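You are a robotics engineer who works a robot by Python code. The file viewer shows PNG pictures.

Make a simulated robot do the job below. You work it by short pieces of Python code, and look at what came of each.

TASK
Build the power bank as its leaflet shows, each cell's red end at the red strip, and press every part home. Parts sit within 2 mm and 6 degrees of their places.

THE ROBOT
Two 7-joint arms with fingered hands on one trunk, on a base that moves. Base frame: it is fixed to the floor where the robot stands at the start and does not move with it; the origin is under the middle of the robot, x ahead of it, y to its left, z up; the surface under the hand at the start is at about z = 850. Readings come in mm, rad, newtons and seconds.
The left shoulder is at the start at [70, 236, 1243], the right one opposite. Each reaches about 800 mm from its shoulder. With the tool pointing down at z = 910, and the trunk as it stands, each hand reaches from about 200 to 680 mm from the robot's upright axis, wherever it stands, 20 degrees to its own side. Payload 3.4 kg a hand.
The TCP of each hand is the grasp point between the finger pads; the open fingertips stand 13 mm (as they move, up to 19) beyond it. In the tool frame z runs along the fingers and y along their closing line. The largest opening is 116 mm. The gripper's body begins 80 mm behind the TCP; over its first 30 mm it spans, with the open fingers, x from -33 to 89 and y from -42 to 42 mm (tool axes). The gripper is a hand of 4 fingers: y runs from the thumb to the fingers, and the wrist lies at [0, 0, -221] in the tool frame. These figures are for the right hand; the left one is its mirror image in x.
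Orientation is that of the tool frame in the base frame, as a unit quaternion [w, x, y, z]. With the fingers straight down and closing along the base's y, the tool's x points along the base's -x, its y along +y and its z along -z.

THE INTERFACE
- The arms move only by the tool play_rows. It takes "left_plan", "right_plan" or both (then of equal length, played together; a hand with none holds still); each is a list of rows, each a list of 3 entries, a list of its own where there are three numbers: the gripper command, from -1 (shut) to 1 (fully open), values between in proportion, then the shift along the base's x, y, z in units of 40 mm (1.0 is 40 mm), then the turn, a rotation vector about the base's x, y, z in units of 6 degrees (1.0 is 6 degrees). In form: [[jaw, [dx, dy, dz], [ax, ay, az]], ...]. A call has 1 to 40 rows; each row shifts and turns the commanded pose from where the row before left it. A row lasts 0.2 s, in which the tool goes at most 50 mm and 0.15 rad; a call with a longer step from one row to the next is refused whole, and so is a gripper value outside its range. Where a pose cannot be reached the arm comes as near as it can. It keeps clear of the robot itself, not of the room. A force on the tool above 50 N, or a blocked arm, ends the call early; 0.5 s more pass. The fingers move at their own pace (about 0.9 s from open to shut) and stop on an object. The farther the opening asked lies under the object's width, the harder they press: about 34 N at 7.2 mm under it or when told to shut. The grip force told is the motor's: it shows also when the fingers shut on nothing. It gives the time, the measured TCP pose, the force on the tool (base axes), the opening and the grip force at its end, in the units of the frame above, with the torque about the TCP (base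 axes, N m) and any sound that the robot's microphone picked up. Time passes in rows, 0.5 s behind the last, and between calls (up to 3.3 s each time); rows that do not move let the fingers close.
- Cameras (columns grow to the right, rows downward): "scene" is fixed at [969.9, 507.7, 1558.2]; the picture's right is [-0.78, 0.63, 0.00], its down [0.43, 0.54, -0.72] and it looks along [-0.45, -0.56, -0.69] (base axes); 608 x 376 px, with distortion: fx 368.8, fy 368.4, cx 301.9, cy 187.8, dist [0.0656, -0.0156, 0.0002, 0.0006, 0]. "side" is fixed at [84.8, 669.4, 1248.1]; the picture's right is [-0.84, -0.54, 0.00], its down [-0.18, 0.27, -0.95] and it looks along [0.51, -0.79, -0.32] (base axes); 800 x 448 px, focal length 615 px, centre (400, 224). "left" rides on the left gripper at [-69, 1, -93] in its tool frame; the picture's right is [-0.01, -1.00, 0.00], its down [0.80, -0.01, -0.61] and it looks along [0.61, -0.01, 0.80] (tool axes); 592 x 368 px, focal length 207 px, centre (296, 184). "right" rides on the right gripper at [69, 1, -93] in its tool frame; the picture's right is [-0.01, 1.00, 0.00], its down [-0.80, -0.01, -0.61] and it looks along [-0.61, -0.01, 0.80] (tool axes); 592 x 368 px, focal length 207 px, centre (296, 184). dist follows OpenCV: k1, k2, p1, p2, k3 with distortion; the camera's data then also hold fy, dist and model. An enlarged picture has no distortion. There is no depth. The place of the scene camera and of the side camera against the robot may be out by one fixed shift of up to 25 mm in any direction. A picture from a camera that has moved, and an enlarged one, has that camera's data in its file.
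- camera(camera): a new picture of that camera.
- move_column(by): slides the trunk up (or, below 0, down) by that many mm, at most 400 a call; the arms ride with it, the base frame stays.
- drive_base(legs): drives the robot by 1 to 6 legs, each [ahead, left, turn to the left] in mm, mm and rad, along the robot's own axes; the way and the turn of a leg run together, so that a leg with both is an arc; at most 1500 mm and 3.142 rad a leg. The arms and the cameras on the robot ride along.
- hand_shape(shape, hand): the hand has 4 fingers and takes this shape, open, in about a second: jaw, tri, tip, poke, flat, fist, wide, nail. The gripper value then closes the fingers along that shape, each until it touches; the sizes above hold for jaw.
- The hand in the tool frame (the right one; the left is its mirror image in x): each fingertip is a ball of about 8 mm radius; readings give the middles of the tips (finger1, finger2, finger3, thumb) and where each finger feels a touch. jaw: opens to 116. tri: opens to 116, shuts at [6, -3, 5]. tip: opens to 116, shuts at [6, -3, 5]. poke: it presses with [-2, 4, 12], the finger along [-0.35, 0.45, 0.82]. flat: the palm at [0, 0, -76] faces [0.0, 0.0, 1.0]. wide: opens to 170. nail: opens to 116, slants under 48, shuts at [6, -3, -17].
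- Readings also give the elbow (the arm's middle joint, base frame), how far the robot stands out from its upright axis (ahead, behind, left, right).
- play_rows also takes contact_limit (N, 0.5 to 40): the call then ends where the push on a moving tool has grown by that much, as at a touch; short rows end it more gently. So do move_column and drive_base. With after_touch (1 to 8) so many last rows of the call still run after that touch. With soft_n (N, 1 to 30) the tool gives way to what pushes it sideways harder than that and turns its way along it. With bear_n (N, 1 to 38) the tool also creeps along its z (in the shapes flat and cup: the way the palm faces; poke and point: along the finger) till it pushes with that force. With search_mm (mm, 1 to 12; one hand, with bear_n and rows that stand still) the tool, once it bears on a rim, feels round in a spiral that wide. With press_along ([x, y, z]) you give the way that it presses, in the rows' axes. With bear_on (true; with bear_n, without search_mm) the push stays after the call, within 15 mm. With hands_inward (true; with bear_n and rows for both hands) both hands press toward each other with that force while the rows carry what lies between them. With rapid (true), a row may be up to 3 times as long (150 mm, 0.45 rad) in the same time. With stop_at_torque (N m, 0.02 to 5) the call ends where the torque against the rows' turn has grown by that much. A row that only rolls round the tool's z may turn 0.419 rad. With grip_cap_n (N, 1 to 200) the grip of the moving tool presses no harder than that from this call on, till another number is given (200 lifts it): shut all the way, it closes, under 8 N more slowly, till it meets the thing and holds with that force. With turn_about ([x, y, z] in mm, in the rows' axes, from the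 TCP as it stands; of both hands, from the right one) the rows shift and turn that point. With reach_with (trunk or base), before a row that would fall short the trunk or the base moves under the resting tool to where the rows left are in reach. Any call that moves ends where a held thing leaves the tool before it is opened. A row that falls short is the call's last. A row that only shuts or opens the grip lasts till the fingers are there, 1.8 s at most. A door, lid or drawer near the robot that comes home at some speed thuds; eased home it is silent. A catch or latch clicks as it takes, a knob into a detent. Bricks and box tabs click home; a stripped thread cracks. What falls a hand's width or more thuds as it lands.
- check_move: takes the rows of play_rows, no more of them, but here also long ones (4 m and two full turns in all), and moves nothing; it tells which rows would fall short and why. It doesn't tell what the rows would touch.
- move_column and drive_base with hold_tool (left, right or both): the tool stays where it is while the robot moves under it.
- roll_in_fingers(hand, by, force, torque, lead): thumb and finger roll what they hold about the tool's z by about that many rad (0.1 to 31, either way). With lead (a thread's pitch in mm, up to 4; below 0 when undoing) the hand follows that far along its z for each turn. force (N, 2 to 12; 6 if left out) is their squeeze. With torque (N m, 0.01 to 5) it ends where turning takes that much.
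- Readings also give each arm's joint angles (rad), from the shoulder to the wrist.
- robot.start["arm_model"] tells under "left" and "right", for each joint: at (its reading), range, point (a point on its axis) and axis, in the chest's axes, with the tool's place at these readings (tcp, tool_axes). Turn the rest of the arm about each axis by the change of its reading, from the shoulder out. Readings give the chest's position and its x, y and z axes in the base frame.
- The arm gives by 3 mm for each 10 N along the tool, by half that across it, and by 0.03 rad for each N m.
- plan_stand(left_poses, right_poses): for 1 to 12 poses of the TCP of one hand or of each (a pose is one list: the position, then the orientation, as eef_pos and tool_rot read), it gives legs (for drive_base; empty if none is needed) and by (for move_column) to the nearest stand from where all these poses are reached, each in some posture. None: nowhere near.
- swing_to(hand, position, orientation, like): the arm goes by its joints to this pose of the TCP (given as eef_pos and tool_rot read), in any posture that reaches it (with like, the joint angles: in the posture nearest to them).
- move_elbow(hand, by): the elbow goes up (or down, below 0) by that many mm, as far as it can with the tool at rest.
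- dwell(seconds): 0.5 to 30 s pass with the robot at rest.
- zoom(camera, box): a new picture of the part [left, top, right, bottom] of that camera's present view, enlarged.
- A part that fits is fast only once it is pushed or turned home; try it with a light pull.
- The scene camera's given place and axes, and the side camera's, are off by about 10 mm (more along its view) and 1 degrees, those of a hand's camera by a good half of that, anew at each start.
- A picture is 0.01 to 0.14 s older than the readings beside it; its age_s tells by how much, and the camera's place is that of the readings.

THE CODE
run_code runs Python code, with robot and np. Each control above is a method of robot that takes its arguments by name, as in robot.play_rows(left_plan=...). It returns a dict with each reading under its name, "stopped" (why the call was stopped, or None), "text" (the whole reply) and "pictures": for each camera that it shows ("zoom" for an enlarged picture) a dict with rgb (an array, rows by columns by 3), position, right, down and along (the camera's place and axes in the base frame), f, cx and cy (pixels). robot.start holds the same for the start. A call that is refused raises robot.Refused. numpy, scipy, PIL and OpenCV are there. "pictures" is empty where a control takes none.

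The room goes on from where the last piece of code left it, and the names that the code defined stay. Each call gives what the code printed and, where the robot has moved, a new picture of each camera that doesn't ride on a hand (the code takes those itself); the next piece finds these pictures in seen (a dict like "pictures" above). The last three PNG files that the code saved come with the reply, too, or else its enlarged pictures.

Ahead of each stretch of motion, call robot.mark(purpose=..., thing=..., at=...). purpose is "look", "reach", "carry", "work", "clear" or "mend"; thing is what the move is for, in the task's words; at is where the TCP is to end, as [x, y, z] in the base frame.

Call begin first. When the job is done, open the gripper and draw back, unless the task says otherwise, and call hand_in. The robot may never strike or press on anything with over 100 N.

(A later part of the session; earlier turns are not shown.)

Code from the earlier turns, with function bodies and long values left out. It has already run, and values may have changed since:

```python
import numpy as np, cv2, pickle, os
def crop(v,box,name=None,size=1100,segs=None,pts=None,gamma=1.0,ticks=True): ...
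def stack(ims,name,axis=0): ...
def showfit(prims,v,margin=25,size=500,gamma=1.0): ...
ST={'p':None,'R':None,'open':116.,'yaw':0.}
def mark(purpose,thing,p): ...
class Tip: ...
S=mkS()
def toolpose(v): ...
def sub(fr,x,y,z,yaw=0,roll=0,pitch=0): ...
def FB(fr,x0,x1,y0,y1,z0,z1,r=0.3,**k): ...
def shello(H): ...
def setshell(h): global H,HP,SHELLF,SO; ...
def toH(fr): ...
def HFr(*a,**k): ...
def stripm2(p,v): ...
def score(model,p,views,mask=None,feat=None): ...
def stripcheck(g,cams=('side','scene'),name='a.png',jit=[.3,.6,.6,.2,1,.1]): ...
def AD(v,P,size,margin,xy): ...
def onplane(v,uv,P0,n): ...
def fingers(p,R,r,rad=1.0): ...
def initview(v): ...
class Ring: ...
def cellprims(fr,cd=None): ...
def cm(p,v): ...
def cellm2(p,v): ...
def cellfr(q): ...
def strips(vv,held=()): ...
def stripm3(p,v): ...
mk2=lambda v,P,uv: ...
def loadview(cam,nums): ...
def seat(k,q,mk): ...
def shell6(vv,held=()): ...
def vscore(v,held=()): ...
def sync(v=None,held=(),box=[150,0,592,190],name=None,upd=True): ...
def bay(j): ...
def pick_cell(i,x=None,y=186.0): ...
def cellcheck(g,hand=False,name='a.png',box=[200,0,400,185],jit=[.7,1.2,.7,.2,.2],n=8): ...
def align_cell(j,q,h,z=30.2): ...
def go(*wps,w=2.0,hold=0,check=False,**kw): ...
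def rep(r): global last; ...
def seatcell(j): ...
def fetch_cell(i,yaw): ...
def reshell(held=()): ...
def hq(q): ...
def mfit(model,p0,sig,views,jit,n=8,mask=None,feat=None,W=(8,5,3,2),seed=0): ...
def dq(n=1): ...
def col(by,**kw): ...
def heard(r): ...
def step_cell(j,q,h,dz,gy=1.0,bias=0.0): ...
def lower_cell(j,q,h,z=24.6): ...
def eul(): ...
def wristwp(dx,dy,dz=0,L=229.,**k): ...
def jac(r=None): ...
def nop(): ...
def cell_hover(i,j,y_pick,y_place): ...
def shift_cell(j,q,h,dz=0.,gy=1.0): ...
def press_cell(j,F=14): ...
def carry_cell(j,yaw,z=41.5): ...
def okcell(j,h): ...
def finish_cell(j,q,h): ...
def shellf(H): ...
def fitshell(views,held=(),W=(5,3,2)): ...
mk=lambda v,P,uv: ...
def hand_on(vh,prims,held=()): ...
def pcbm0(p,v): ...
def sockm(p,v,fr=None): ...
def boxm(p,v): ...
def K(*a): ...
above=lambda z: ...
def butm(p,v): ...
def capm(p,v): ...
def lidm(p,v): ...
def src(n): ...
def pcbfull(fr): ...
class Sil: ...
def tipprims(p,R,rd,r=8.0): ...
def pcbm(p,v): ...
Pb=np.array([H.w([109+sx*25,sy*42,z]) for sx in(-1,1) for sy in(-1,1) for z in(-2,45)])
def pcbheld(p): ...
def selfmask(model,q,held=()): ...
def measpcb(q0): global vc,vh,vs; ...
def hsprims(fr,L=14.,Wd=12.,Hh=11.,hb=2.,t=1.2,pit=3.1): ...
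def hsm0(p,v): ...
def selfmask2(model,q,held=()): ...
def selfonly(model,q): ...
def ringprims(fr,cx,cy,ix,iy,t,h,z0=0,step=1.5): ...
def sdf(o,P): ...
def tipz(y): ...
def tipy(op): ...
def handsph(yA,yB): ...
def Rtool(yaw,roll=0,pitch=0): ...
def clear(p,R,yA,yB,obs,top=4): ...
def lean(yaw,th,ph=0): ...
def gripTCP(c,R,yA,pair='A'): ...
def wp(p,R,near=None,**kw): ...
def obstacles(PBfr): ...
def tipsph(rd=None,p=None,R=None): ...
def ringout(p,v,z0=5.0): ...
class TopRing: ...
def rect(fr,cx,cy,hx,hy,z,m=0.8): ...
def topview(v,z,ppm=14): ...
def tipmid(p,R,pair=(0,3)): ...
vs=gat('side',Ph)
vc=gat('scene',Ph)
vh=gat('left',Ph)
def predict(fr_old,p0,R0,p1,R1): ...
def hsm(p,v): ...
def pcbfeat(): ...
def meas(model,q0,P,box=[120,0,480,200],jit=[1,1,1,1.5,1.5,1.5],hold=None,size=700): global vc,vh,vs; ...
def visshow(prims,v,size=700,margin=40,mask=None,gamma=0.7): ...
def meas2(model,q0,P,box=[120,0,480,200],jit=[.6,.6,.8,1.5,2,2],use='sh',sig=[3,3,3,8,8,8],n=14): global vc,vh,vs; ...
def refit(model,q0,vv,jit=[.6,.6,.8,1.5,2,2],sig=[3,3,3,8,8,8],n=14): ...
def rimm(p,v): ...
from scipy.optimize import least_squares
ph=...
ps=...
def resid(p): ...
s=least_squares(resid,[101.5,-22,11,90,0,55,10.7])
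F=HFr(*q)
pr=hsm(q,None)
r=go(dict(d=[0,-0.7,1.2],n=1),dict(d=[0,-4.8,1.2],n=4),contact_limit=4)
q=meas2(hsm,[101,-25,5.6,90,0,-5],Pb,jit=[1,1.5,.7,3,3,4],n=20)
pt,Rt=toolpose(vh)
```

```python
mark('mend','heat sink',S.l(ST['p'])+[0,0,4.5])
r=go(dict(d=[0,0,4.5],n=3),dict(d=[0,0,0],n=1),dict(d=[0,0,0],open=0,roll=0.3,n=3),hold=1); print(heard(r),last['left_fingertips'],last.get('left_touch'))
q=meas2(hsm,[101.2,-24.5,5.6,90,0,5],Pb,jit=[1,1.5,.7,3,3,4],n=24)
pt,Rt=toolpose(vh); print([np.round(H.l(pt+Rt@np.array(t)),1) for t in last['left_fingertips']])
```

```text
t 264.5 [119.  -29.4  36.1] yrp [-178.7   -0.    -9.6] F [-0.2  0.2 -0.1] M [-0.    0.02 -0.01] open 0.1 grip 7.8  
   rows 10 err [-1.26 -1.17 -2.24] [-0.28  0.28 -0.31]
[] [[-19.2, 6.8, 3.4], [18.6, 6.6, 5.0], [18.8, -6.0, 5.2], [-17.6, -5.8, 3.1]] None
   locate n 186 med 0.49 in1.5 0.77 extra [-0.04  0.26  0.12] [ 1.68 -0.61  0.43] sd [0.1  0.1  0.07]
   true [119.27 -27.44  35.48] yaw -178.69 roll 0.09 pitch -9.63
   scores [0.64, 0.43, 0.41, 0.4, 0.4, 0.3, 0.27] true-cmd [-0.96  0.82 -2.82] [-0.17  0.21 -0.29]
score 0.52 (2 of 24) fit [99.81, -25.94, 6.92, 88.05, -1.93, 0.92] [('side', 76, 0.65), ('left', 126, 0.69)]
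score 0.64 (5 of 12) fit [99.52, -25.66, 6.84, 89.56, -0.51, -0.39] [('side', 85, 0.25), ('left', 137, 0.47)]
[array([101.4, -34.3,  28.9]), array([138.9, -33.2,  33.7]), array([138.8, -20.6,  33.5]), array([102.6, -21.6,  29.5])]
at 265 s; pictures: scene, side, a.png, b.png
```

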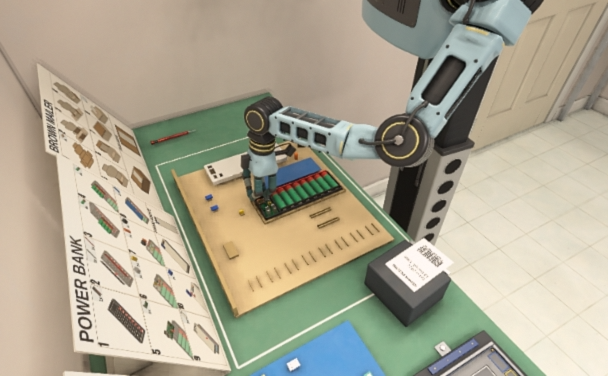

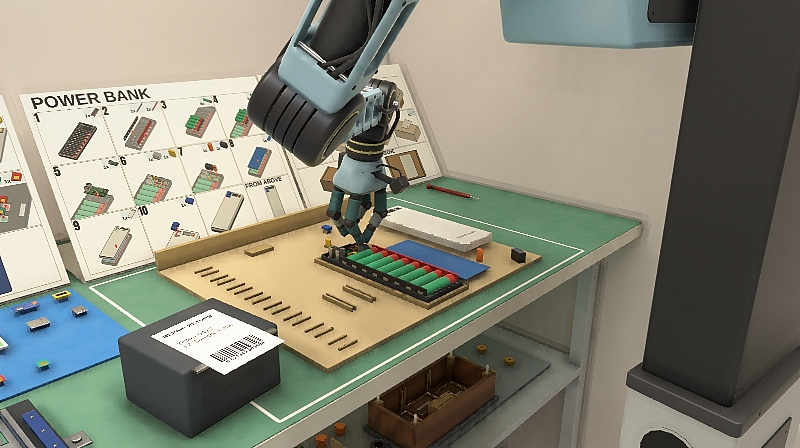

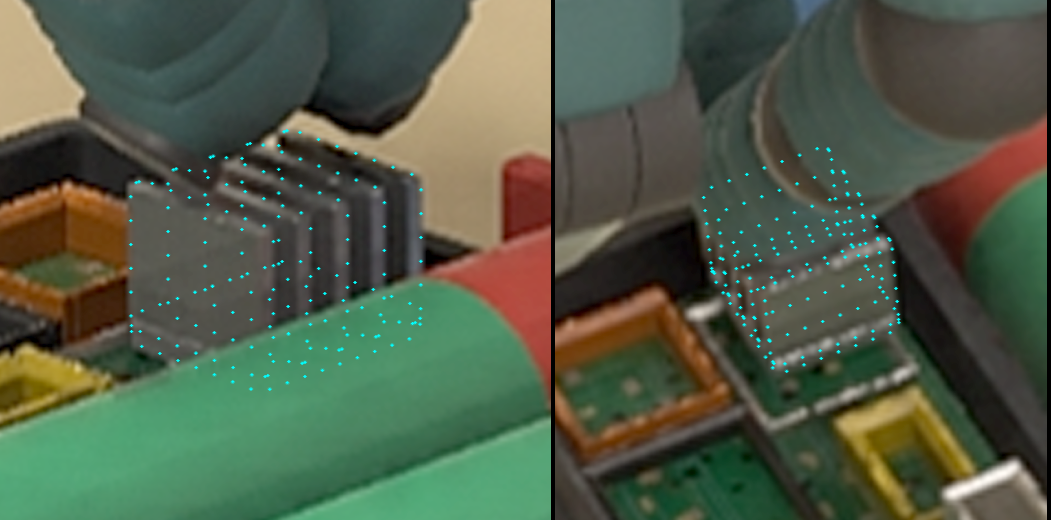

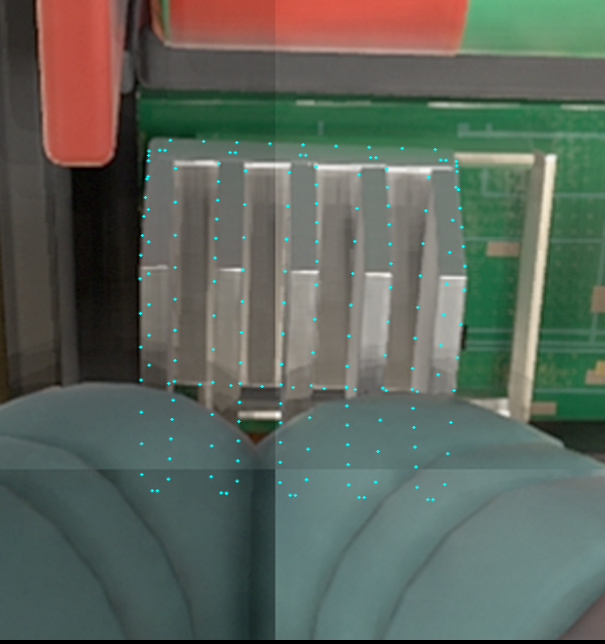

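```python
mark('mend','heat sink',S.l(ST['p'])+[-2,2.5,-5])
r=go(dict(d=[-2.2,2.8,0],open=8,n=2),dict(d=[0,0,0],n=1),dict(d=[0,0,-5.0],n=4),contact_limit=2.5); print(heard(r),last['left_fingertips'],last.get('left_touch'))
q=meas2(hsm,q,Pb,jit=[.6,.6,.5,2,2,2],n=14)
def tipsH():
    pt,Rt=toolpose(vh); return [np.round(H.l(pt+Rt@np.array(t)),1) for t in last['left_fingertips']]
print(tipsH())
```

```text
t 266.9 [117.8 -26.8  31.6] yrp [-178.8   -0.    -9.6] F [0.5 0.7 0.3] M [-0.    0.03  0.  ] open 9.4 grip 0.2  
   rows 9 err [-0.2  -1.32 -1.74] [-0.27  0.28 -0.42]
[] [[-19.6, 12.2, 4.4], [18.8, 11.5, 3.1], [18.6, -12.2, 4.2], [-17.9, -11.8, 4.2]] [None, None, None, [-19.2, -7.9, 9.4]]
   locate n 204 med 0.48 in1.5 0.76 extra [-0.02  0.15  0.2 ] [-0.6  -1.45 -1.12] sd [0.1  0.1  0.05]
   true [117.89 -25.56  31.27] yaw -178.70 roll 0.11 pitch -9.66
   scores [0.64, 0.64, 0.64, 0.38, 0.33, 0.32, 0.28] true-cmd [-0.14 -0.1  -2.03] [-0.14  0.19 -0.3 ]
score 0.65 (1 of 14) fit [99.96, -25.31, 7.11, 92.55, 0.6, 3.39] [('side', 64, 0.52), ('left', 121, 0.42)]
score 0.66 (4 of 7) fit [100.04, -25.32, 7.19, 92.54, -0.7, 3.46] [('side', 66, 0.52), ('left', 141, 0.38)]
[array([ 99.9, -37.8,  23.7]), array([137.5, -36.2,  31.4]), array([136.9, -12.5,  30.2]), array([101. , -13.8,  24.1])]
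at 267 s; pictures: scene, side, a.png, b.png
```

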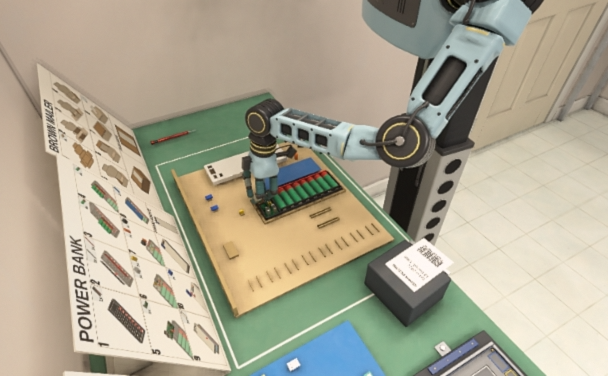

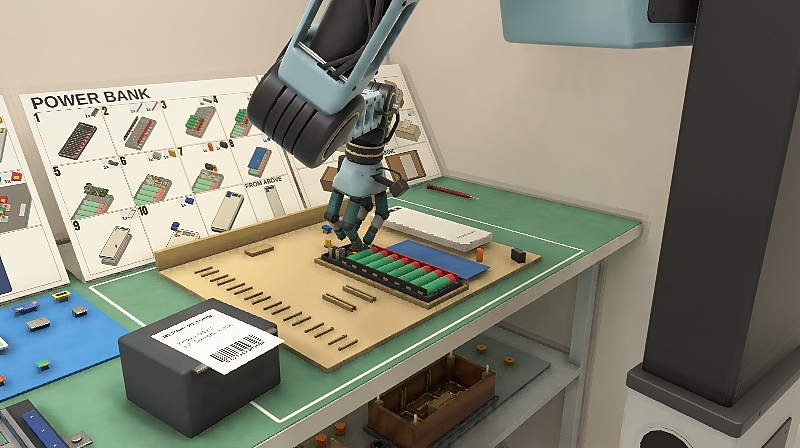

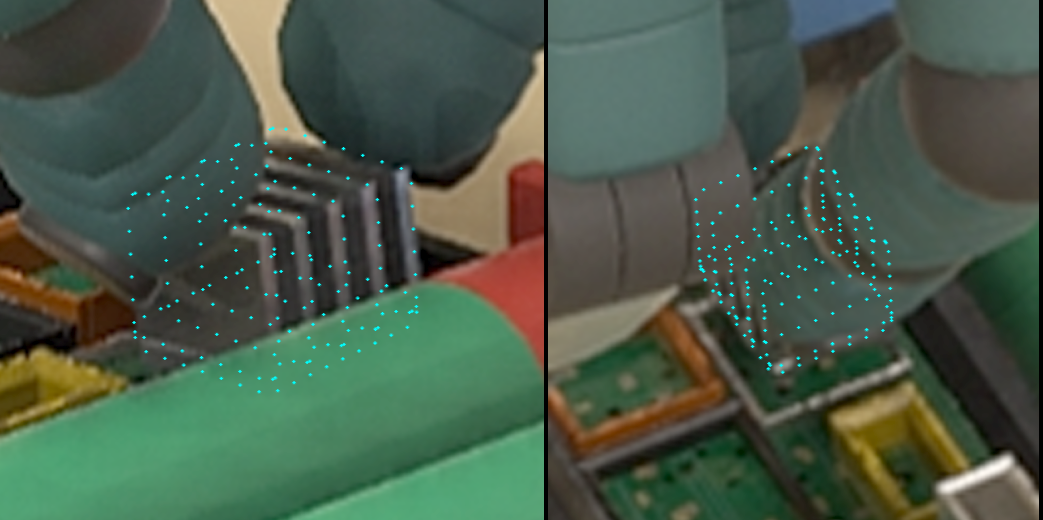

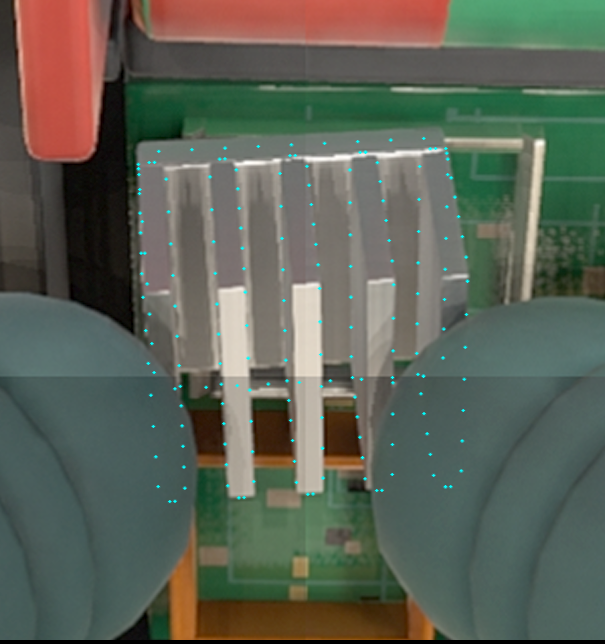

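```python
mark('mend','heat sink',S.l(ST['p'])+[1.3,3.6,-2])
r=go(dict(d=[0,0.2,-0.9],n=1),dict(d=[1.4,3.4,-0.9],n=4),contact_limit=5); print(heard(r),last['left_fingertips'],last.get('left_touch'))
q=meas2(hsm,[101.2,-22.3,6,90,0,0],Pb,jit=[.6,.8,.7,2,2,3],n=20); print(tipsH())
```

```text
t 268.9 [118.  -23.1  30.6] yrp [-178.7   -0.2   -9.5] F [-0.9 -2.6  4.2] M [-0.07  0.07  0.02] open 9.0 grip 3.7  
   rows 7 err [-1.4  -1.23 -0.94] [-0.4   0.38 -0.32]
[] [[-18.4, 7.7, 3.4], [18.7, 8.2, 3.8], [19.0, -7.6, 3.3], [-18.1, -9.5, 2.6]] [[-18.7, 2.5, 6.1], None, None, [-21.4, -6.4, 9.6]]
   locate n 196 med 0.50 in1.5 0.74 extra [-0.04  0.21  0.25] [-0.71 -1.23  0.32] sd [0.1  0.09 0.06]
   true [118.91 -23.57  30.61] yaw -178.66 roll 0.06 pitch -9.63
   scores [0.63, 0.62, 0.62, 0.62, 0.52, 0.43, 0.3] true-cmd [-0.51 -1.71 -0.89] [-0.19  0.22 -0.27]
score 0.47 (1 of 20) fit [101.56, -23.54, 4.03, 89.91, -0.08, -0.32] [('side', 25, 0.8), ('left', 83, 0.89)]
score 0.42 (6 of 10) fit [101.97, -23.49, 3.44, 91.24, -6.36, -0.32] [('side', 60, 1.22), ('left', 101, 1.03)]
[array([101.8, -31.3,  24.2]), array([138.5, -30.9,  30. ]), array([138.3, -15.1,  30.5]), array([101.6, -14.1,  25. ])]
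at 269 s; pictures: scene, side, a.png, b.png
```

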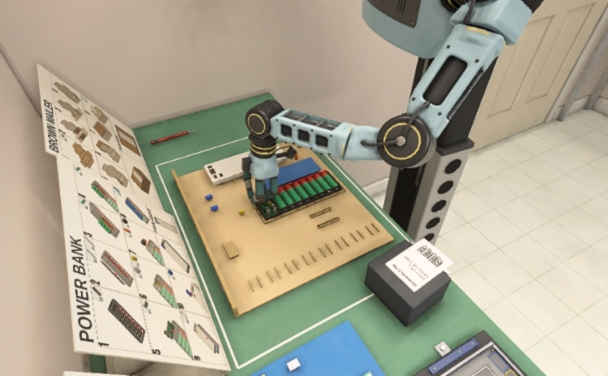

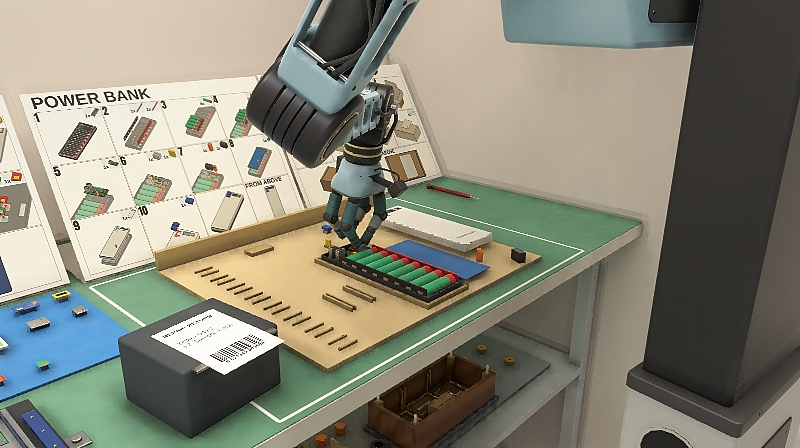

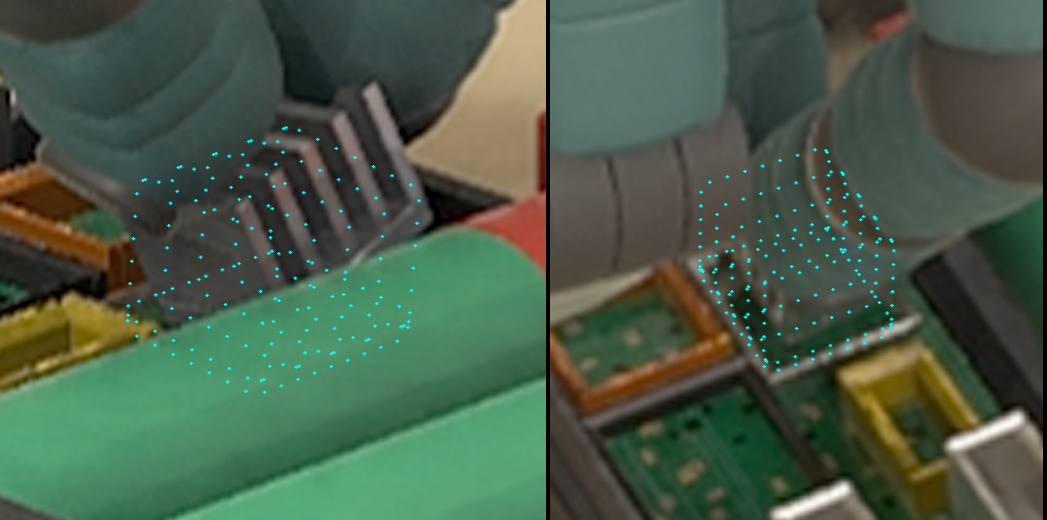

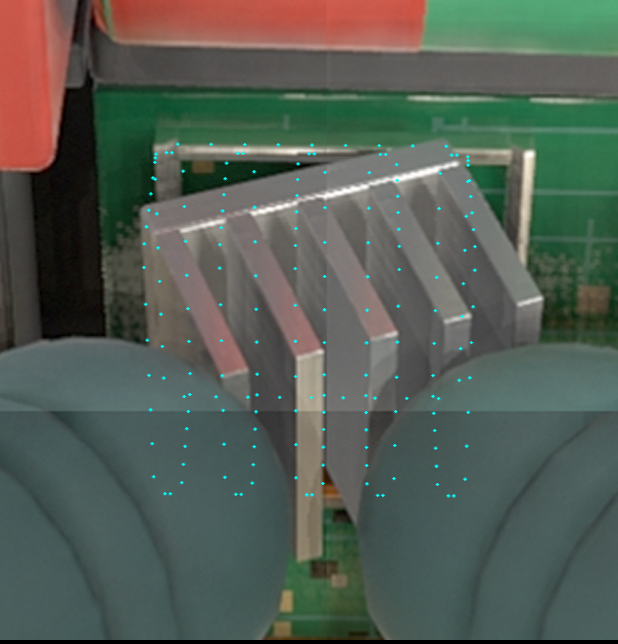

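```python
res=[]
for st in([100.8,-24,8.5,90,0,22],[100.8,-23.5,9,92,3,20],[101.3,-24,8,90,0,24],[100.3,-24,9.3,90,0,22]):
    qq=mfit(hsm,st,[3,3,3,8,8,15],[vs,vh],[.6,.6,.6,2,2,3],n=14,mask=selfmask2(hsm,st),W=(8,5,3,2))
    res.append((score(hsm,qq,[vs,vh],selfmask2(hsm,qq)),qq))
res.sort(key=lambda a:-a[0]); q=refit(hsm,res[0][1],[vs,vh],jit=[.3,.3,.3,1,1,1],sig=[3,3,3,8,8,15])
def corners(q):
    F=HFr(*q); print(np.round([H.l(F.w([a*7,b*6,z])) for a in(-1,1) for z in(0,10.8) for b in(-1,1)],1))
corners(q)
```

```text
score 0.61 (2 of 14) fit [99.41, -24.21, 8.3, 94.0, 9.54, 19.63] [('side', 71, 0.15), ('left', 80, 0.47)]
score 0.65 (1 of 14) fit [99.43, -24.25, 8.31, 93.97, 9.31, 19.88] [('side', 67, 0.19), ('left', 72, 0.33)]
score 0.57 (2 of 14) fit [100.96, -23.74, 7.58, 94.72, 4.7, 18.64] [('side', 70, 0.57), ('left', 77, 0.54)]
score 0.67 (2 of 14) fit [99.45, -24.27, 8.3, 93.95, 9.16, 19.93] [('side', 67, 0.22), ('left', 70, 0.34)]
score 0.61 (10 of 14) fit [99.93, -23.93, 8.61, 94.16, 6.32, 18.89] [('side', 74, 0.63), ('left', 83, 0.42)]
score 0.63 (6 of 7) fit [99.94, -23.92, 8.6, 94.17, 6.28, 18.84] [('side', 72, 0.64), ('left', 83, 0.48)]
[[106.4 -30.3  10.2]
 [ 94.5 -30.8  11.5]
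 [107.3 -26.8  20.4]
 [ 95.4 -27.2  21.6]
 [105.4 -17.1   5.7]
 [ 93.5 -17.5   7. ]
 [106.3 -13.6  15.9]
 [ 94.4 -14.   17.1]]
at 269 s; pictures: a.png, b.png
```

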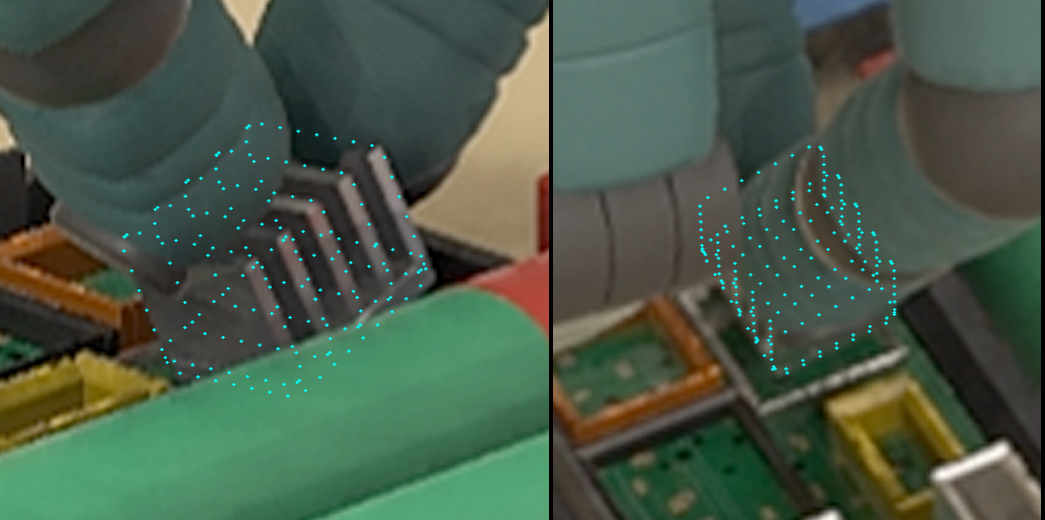

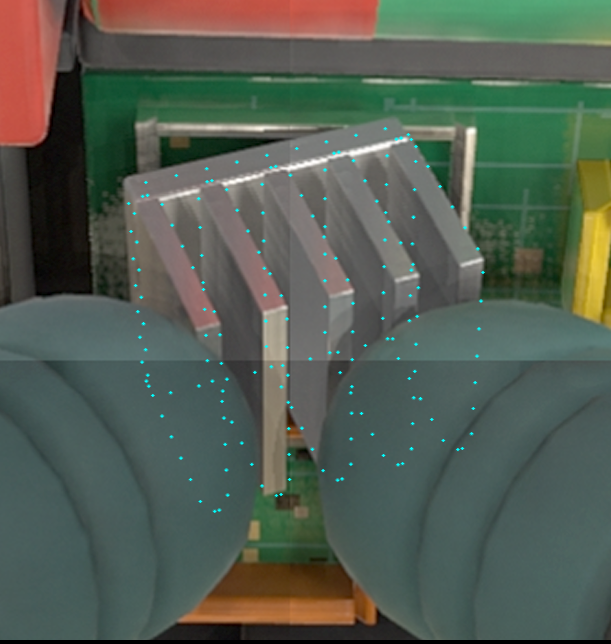

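```python
mark('mend','heat sink',S.l(ST['p'])+[-3,-2.5,5])
r=go(dict(d=[0,-1.0,2.5],n=2),dict(d=[-3.0,-1.8,2.5],open=11,n=2),hold=4); print(heard(r),last['left_fingertips'],last.get('left_touch'))
q=meas2(hsm,[99.6,-24.3,6.6,92,0,0],Pb,jit=[.6,.8,.7,2,3,3],n=24); print(tipsH()); corners(q)
```

```text
t 271.1 [115.4 -25.7  34.9] yrp [-178.8   -0.    -9.7] F [0.2 0.2 0.4] M [ 0.01  0.   -0.02] open 10.2 grip 0.1  
   rows 10 err [-1.02 -0.99 -1.64] [-0.26  0.17 -0.42]
[] [[-19.1, 12.8, 4.5], [19.2, 13.3, 5.5], [18.7, -12.5, 6.0], [-17.5, -13.2, 4.5]] None
   locate n 213 med 0.67 in1.5 0.75 extra [-0.09  0.11  0.12] [-0.02  0.16  0.37] sd [0.09 0.1  0.06]
   true [115.33 -25.24  33.95] yaw -178.75 roll -0.03 pitch -9.60
   scores [0.59, 0.59, 0.43, 0.43, 0.42, 0.41, 0.36] true-cmd [-1.1  -0.58 -2.55] [-0.27  0.24 -0.37]
score 0.68 (6 of 24) fit [98.7, -24.57, 6.83, 90.16, 1.07, -0.13] [('side', 71, 0.43), ('left', 161, 0.44)]
score 0.68 (9 of 12) fit [98.7, -24.59, 6.82, 90.12, 1.12, -0.08] [('side', 71, 0.43), ('left', 158, 0.39)]
[array([ 97.8, -38.1,  26.4]), array([135.8, -37.7,  31.8]), array([134.8, -11.9,  31.1]), array([ 98.8, -12. ,  26.5])]
[[104.7 -31.6   6.7]
 [ 92.7 -31.6   6.9]
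 [104.9 -31.6  17.5]
 [ 92.9 -31.6  17.7]
 [104.7 -17.6   6.7]
 [ 92.7 -17.6   6.9]
 [104.9 -17.6  17.5]
 [ 92.9 -17.6  17.7]]
at 271 s; pictures: scene, side, a.png, b.png
```

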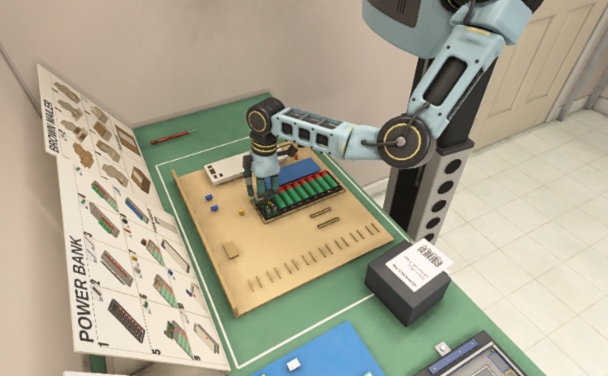

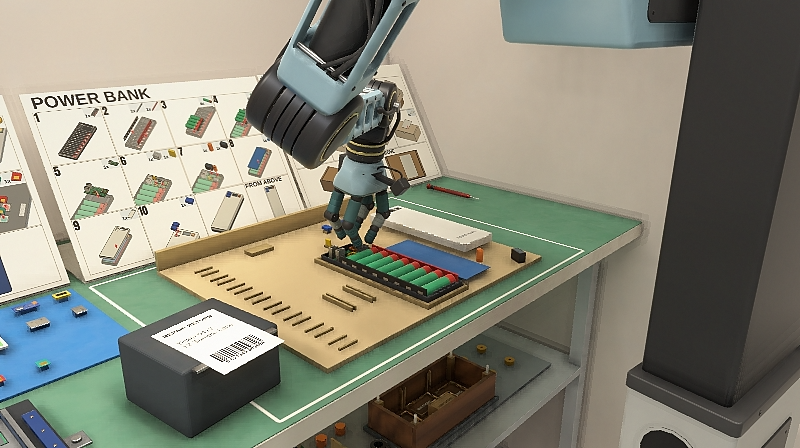

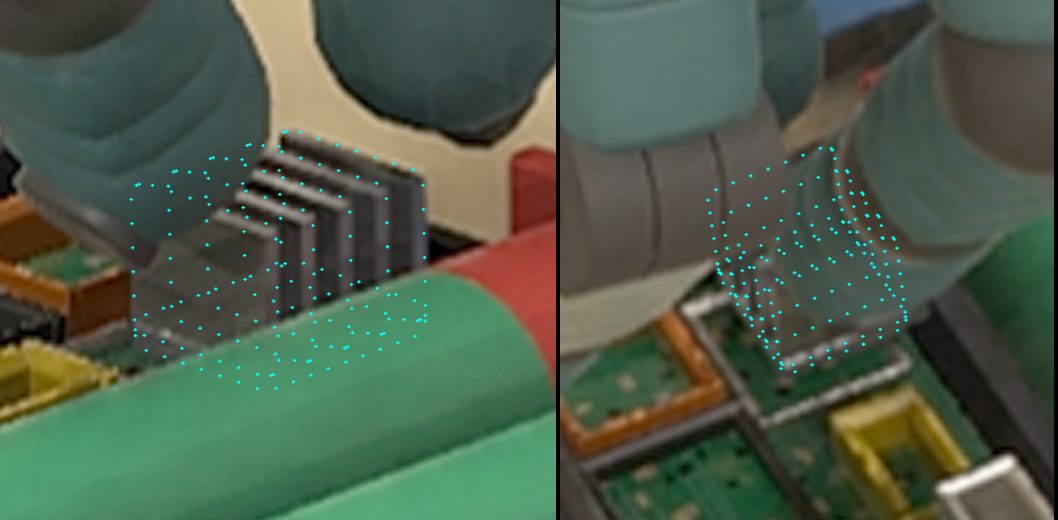

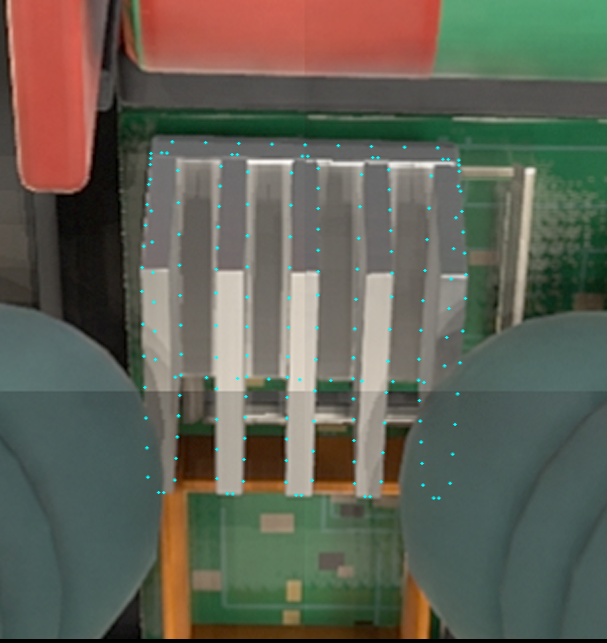

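```python
mark('mend','heat sink',S.l(ST['p'])+[0,1,-2])
r=go(dict(d=[0,0.9,0],open=3.5,n=2),dict(d=[0,0,0],n=2),dict(d=[0,0,-2.2],n=2),hold=2,contact_limit=3); print(heard(r),last['left_fingertips'],last.get('left_touch'))
q=meas2(hsm,q,Pb,jit=[.4,.4,.4,2,2,2],n=14); print(tipsH())
```

```text
t 273.8 [116.8 -24.8  34.4] yrp [-178.7   -0.1   -9.6] F [-0.5 -0.3  2.3] M [-0.05  0.02  0.01] open 3.7 grip 0.0 STOP stopped in row 10 (left hand): the force on the tool changed by as much as was asked; the  
[] [[-19.3, 11.2, 5.1], [19.3, 8.7, 3.9], [18.1, -8.9, 4.6], [-19.4, -9.7, 5.8]] [[-23.3, 11.3, 12.9], None, None, None]
   locate n 208 med 0.53 in1.5 0.76 extra [-0.08  0.11  0.09] [-0.01 -0.56 -0.49] sd [0.08 0.09 0.05]
   true [116.18 -24.93  33.7 ] yaw -178.69 roll -0.01 pitch -9.60
   scores [0.61, 0.61, 0.61, 0.47, 0.43, 0.43, 0.34] true-cmd [-0.24 -1.17 -0.66] [-0.26  0.25 -0.31]
score 0.34 (3 of 14) fit [100.36, -23.7, 5.99, 91.45, -6.2, -5.91] [('side', 32, 1.07), ('left', 61, 1.12)]
score 0.35 (3 of 7) fit [100.52, -23.57, 5.57, 91.44, -6.88, -8.06] [('side', 45, 1.2), ('left', 93, 1.09)]
[array([ 98.6, -36.2,  25.5]), array([136.3, -32.8,  33.1]), array([134.9, -15.2,  32.1]), array([ 98.1, -15.3,  24.7])]
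at 274 s; pictures: scene, side, a.png, b.png
```

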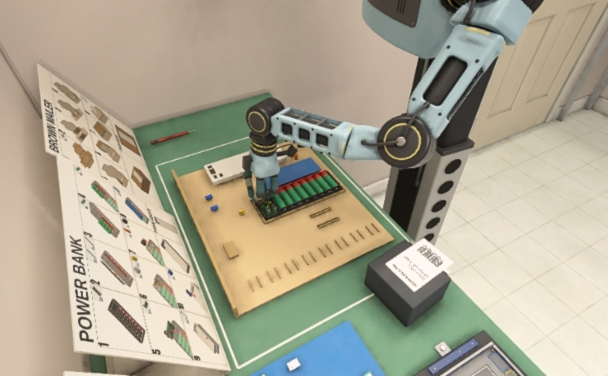

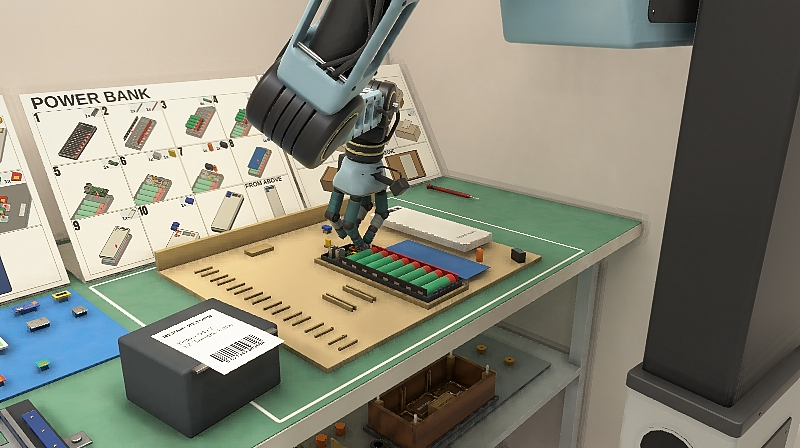

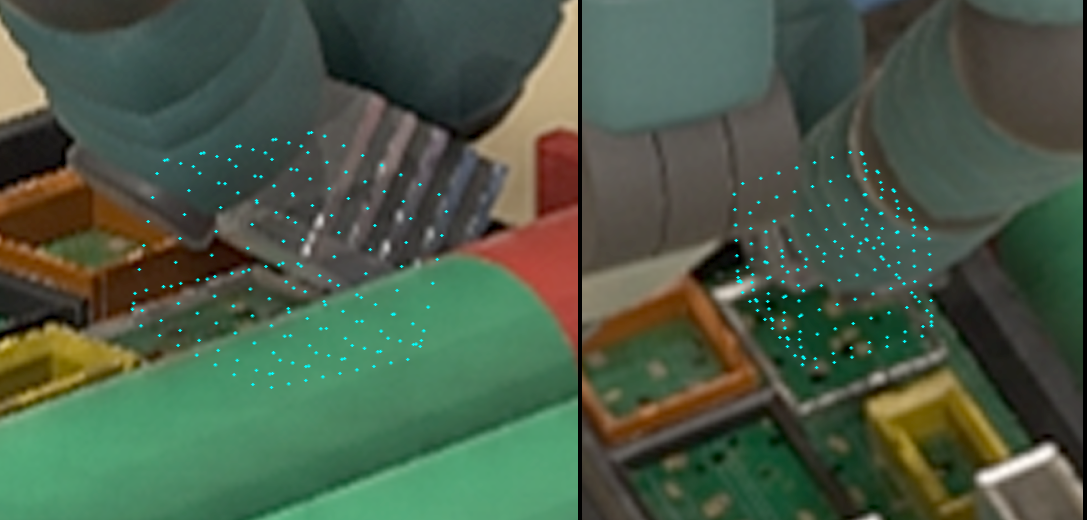

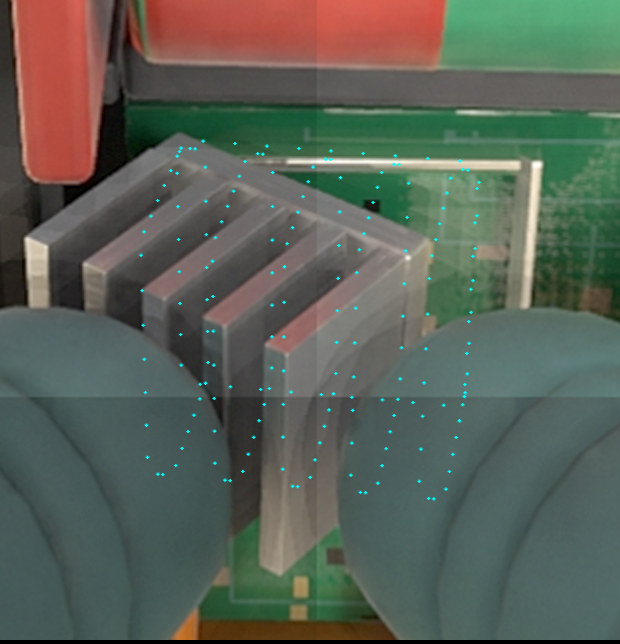

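```python
def bestfit(model,starts,vv,sig=[3,3,3,8,8,15],jit=[.8,.8,.8,3,3,4],n=14):
    res=[]
    for st in starts:
        try:
            qq=mfit(model,st,sig,vv,jit,n=n,mask=selfmask2(model,st),W=(8,5,3,2))
            res.append((score(model,qq,vv,selfmask2(model,qq)),qq))
        except Exception as e: print(e)
    res.sort(key=lambda a:-a[0]); return refit(model,res[0][1],vv,jit=[.3,.3,.3,1,1,1],sig=sig)
q=bestfit(hsm,[[98.5,-26,11,90,0,-40],[98.5,-25.5,10,90,0,-36],[98,-26,10,90,0,-42],[99,-26.5,10.5,90,0,-38]],[vs,vh]); corners(q)
```

```text
score 0.62 (1 of 14) fit [99.29, -25.34, 10.09, 88.42, 1.36, -35.16] [('side', 89, 0.41), ('left', 65, 0.33)]
score 0.78 (1 of 14) fit [102.45, -27.23, 9.19, 91.91, 0.95, -34.72] [('side', 30, 0.25), ('left', 7, 0.62)]
score 0.68 (1 of 14) fit [99.23, -28.04, 8.21, 88.55, 0.95, -34.09] [('side', 52, 0.42), ('left', 43, 0.31)]
score 0.65 (1 of 14) fit [100.45, -28.04, 8.34, 87.32, 1.85, -34.8] [('side', 69, 0.46), ('left', 32, 0.2)]
score 0.65 (10 of 14) fit [99.34, -25.64, 10.34, 88.68, -0.57, -33.07] [('side', 69, 0.43), ('left', 76, 0.41)]
score 0.63 (7 of 7) fit [99.36, -25.66, 10.36, 88.7, -0.7, -32.99] [('side', 77, 0.52), ('left', 75, 0.31)]
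[[105.2 -31.7   6.6]
 [ 93.2 -31.4   6.5]
 [105.  -37.6  15.7]
 [ 93.  -37.2  15.5]
 [105.5 -20.   14.2]
 [ 93.5 -19.6  14.1]
 [105.2 -25.8  23.3]
 [ 93.2 -25.5  23.2]]
at 274 s; pictures: a.png, b.png
```

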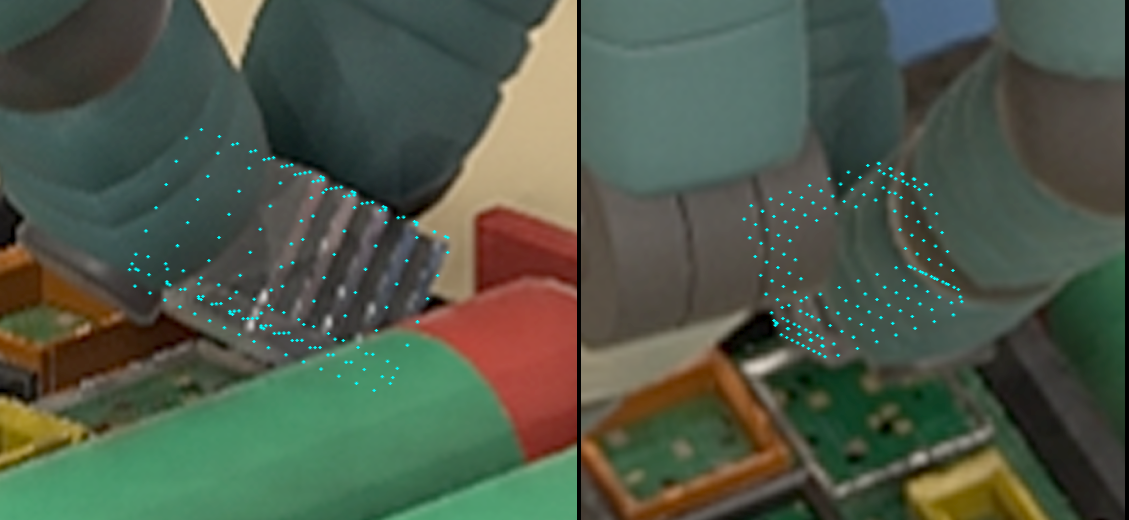

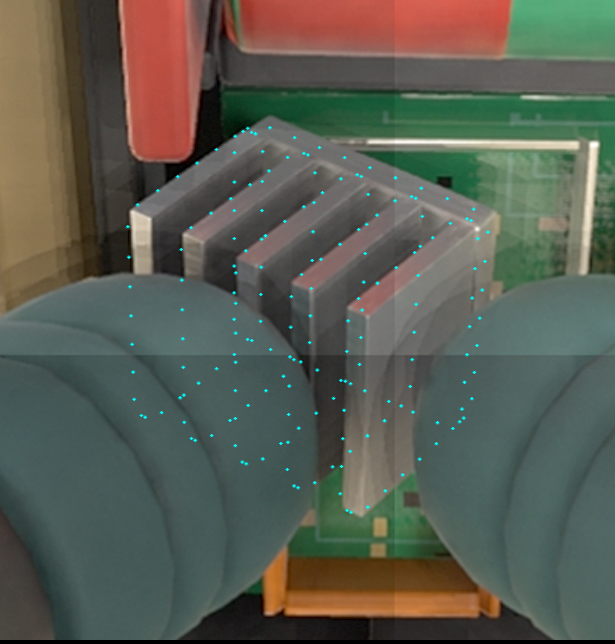

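```python
mark('mend','heat sink',S.l(ST['p'])+[0,0,4.5])
r=go(dict(d=[0,0.6,4.5],n=3),dict(d=[0,0,0],n=2),dict(d=[0,0,0],open=9,n=1),hold=3,grip_cap_n=1.5); print(heard(r),last['left_fingertips'],last.get('left_touch'))
q=meas2(hsm,[99,-24.4,6.8,90,0,0],Pb,jit=[.8,.8,.5,2,2,2],n=24); print(tipsH()); corners(q)
```

```text
t 276.3 [116.5 -23.7  38. ] yrp [-178.7   -0.1   -9.6] F [-0.1  0.1  0.1] M [ 0.02 -0.05  0.04] open 10.0 grip 0.1  
   rows 11 err [ 0.09 -0.59 -0.9 ] [-0.39  0.27 -0.32]
[] [[-18.3, 12.0, 3.8], [19.0, 12.9, 4.6], [19.3, -11.9, 4.4], [-18.9, -13.0, 5.3]] None
   locate n 216 med 0.51 in1.5 0.78 extra [-0.04  0.28  0.21] [ 0.07 -0.34 -0.39] sd [0.14 0.09 0.06]
   true [115.86 -23.94  37.47] yaw -178.71 roll 0.13 pitch -9.65
   scores [0.6, 0.6, 0.6, 0.59, 0.43, 0.43, 0.36] true-cmd [-0.56 -0.78 -1.39] [-0.12  0.19 -0.3 ]
score 0.54 (1 of 24) fit [100.91, -26.05, 6.06, 89.71, 10.63, 5.04] [('side', 58, 0.75), ('left', 132, 0.75)]
score 0.59 (3 of 12) fit [100.92, -25.08, 6.03, 89.3, 9.26, 6.24] [('side', 85, 0.47), ('left', 108, 0.63)]
[array([ 99. , -35.9,  30.7]), array([135.9, -36. ,  36.1]), array([135.7, -11.2,  36.4]), array([ 98.1, -11. ,  29.1])]
[[106.8 -32.2   5.8]
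 [ 94.9 -31.9   7.8]
 [108.5 -31.1  16.4]
 [ 96.7 -30.7  18.3]
 [106.9 -18.3   4.3]
 [ 95.1 -17.9   6.2]
 [108.7 -17.2  14.9]
 [ 96.8 -16.8  16.8]]
at 276 s; pictures: scene, side, a.png, b.png
```

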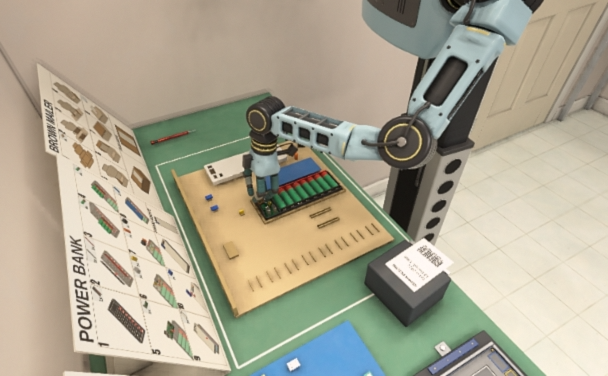

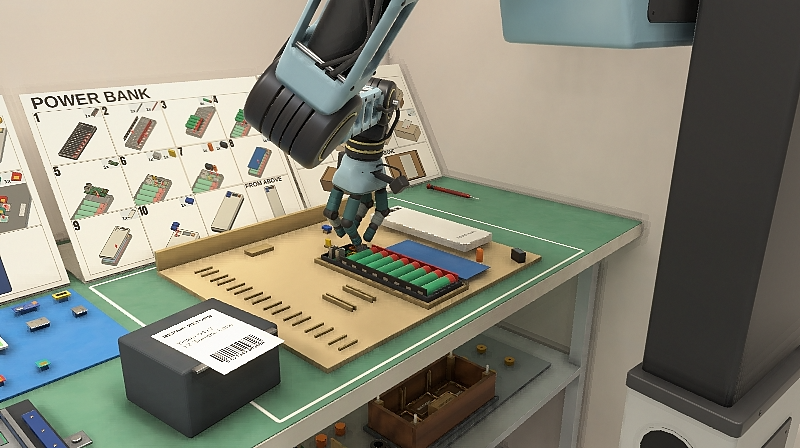

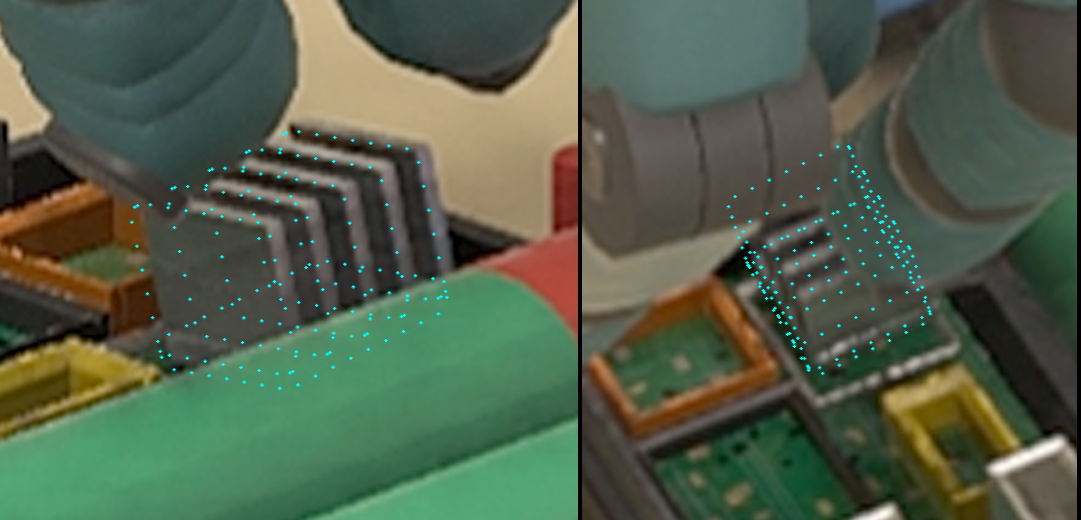

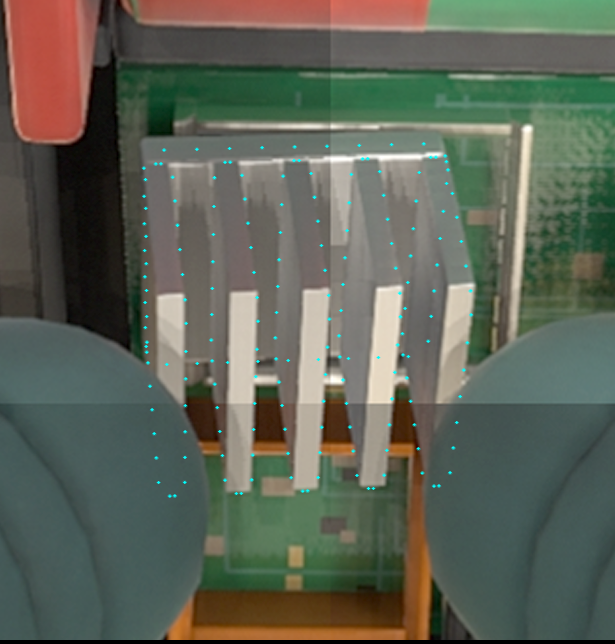

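```python
q=bestfit(hsm,[[100.3,-24.8,6.6,89,7,6],[100,-24.8,6.8,89,5,6],[100.5,-25,6.4,88,8,7]],[vs,vc,vh],jit=[.4,.4,.4,1.5,2,2]); corners(q)
```

```text
score 0.69 (2 of 14) fit [100.29, -25.13, 6.88, 89.2, 7.12, 6.4] [('side', 83, 0.34), ('scene', 58, 0.54), ('left', 155, 0.47)]
score 0.70 (6 of 14) fit [100.3, -25.13, 6.88, 89.22, 7.07, 6.41] [('side', 82, 0.27), ('scene', 57, 0.52), ('left', 154, 0.45)]
score 0.69 (1 of 14) fit [100.34, -25.12, 6.89, 89.15, 6.64, 6.36] [('side', 90, 0.37), ('scene', 54, 0.55), ('left', 154, 0.46)]
score 0.69 (7 of 14) fit [100.34, -25.13, 6.87, 89.19, 6.77, 6.38] [('side', 83, 0.28), ('scene', 57, 0.53), ('left', 154, 0.44)]
score 0.69 (5 of 7) fit [100.37, -25.12, 6.88, 89.13, 6.39, 6.37] [('side', 83, 0.32), ('scene', 57, 0.57), ('left', 154, 0.43)]
[[106.2 -32.2   7. ]
 [ 94.3 -31.9   8.3]
 [107.4 -31.1  17.7]
 [ 95.5 -30.7  19. ]
 [106.4 -18.3   5.4]
 [ 94.5 -18.    6.8]
 [107.7 -17.2  16.1]
 [ 95.7 -16.8  17.4]]
at 276 s; pictures: a.png, b.png
```

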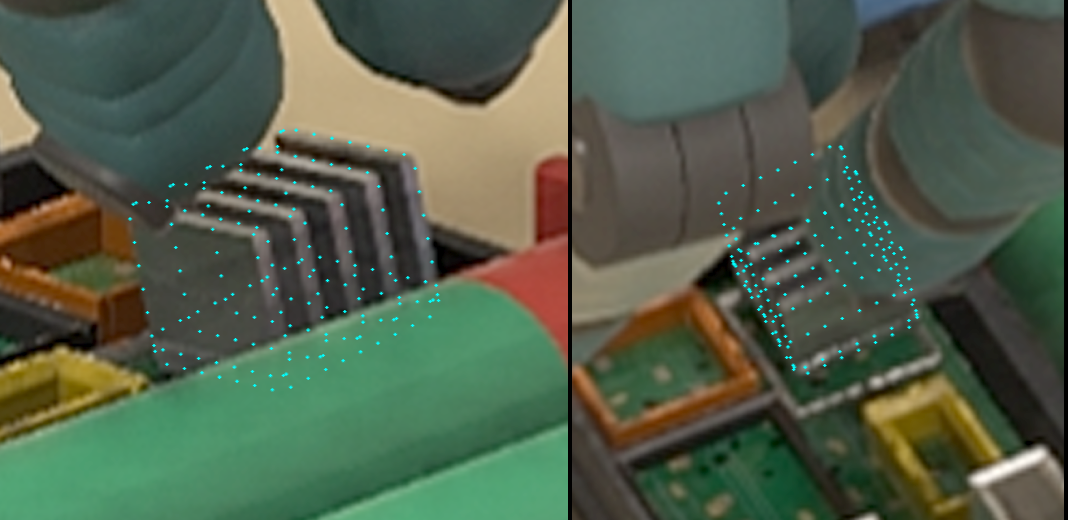

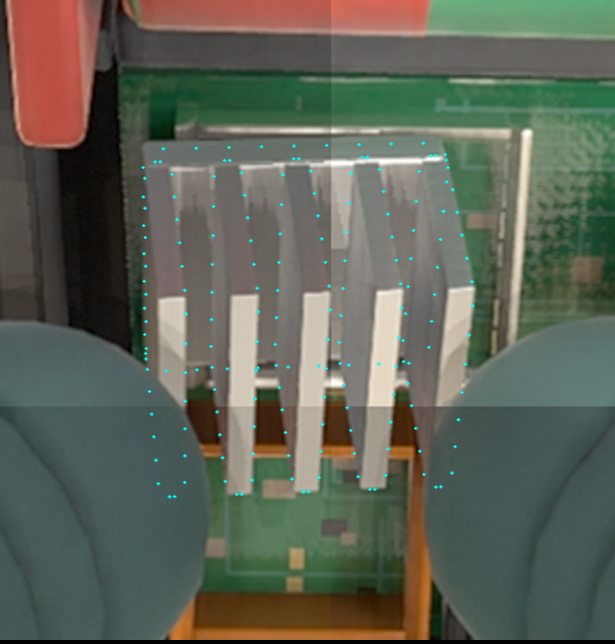

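```python
mark('mend','heat sink',S.l(ST['p'])+[2.8,6.9,-6.6])
r=go(dict(d=[1.7,2.0,0],open=18,n=2),dict(d=[0,0,0],n=1),dict(d=[0,0,-6.6],n=3),dict(d=[1.1,4.7,0],n=5),contact_limit=4); print(heard(r),last['left_fingertips'],last.get('left_touch'))
q=meas2(hsm,[101.2,-22.2,5.6,90,0,1],Pb,jit=[.6,.8,.6,2,3,3],n=24,use='sch'); print(tipsH()); corners(q)
```

```text
t 279.4 [118.8 -17.9  32.2] yrp [-178.8   -0.2   -9.6] F [-0.2  0.5  0.3] M [ 0.02 -0.02  0.03] open 17.7 grip 0.0  
   rows 13 err [-0.44 -1.44 -0.1 ] [-0.38  0.27 -0.43]
[] [[-19.0, 16.5, 4.2], [18.7, 17.7, 5.1], [18.6, -17.2, 4.5], [-18.8, -16.9, 4.4]] None
   locate n 197 med 0.77 in1.5 0.73 extra [-0.02  0.37  0.16] [ 0.68 -0.29  0.07] sd [0.14 0.12 0.07]
   true [118.93 -17.67  31.15] yaw -178.71 roll 0.27 pitch -9.55
   scores [0.58, 0.57, 0.5, 0.37, 0.36, 0.29, 0.22] true-cmd [-0.3  -1.21 -1.11] [ 0.02  0.3  -0.28]
score 0.59 (2 of 24) fit [101.42, -21.56, 5.93, 80.97, -0.41, -1.14] [('side', 85, 0.65), ('scene', 15, 0.71), ('left', 143, 0.74)]
score 0.66 (2 of 12) fit [101.77, -21.7, 6.77, 80.07, 0.46, -1.17] [('side', 91, 0.33), ('scene', 13, 0.72), ('left', 156, 0.53)]
[array([101.6, -34.2,  23.8]), array([138.9, -34.5,  29.2]), array([137.9,   0.4,  29.8]), array([101. ,  -0.8,  23.7])]
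[[106.5 -29.6   6.6]
 [ 94.6 -27.6   6.7]
 [106.5 -29.9  17.4]
 [ 94.7 -27.8  17.5]
 [108.9 -15.8   6.9]
 [ 97.1 -13.8   7. ]
 [108.9 -16.1  17.7]
 [ 97.1 -14.   17.8]]
at 279 s; pictures: scene, side, a.png, b.png
```

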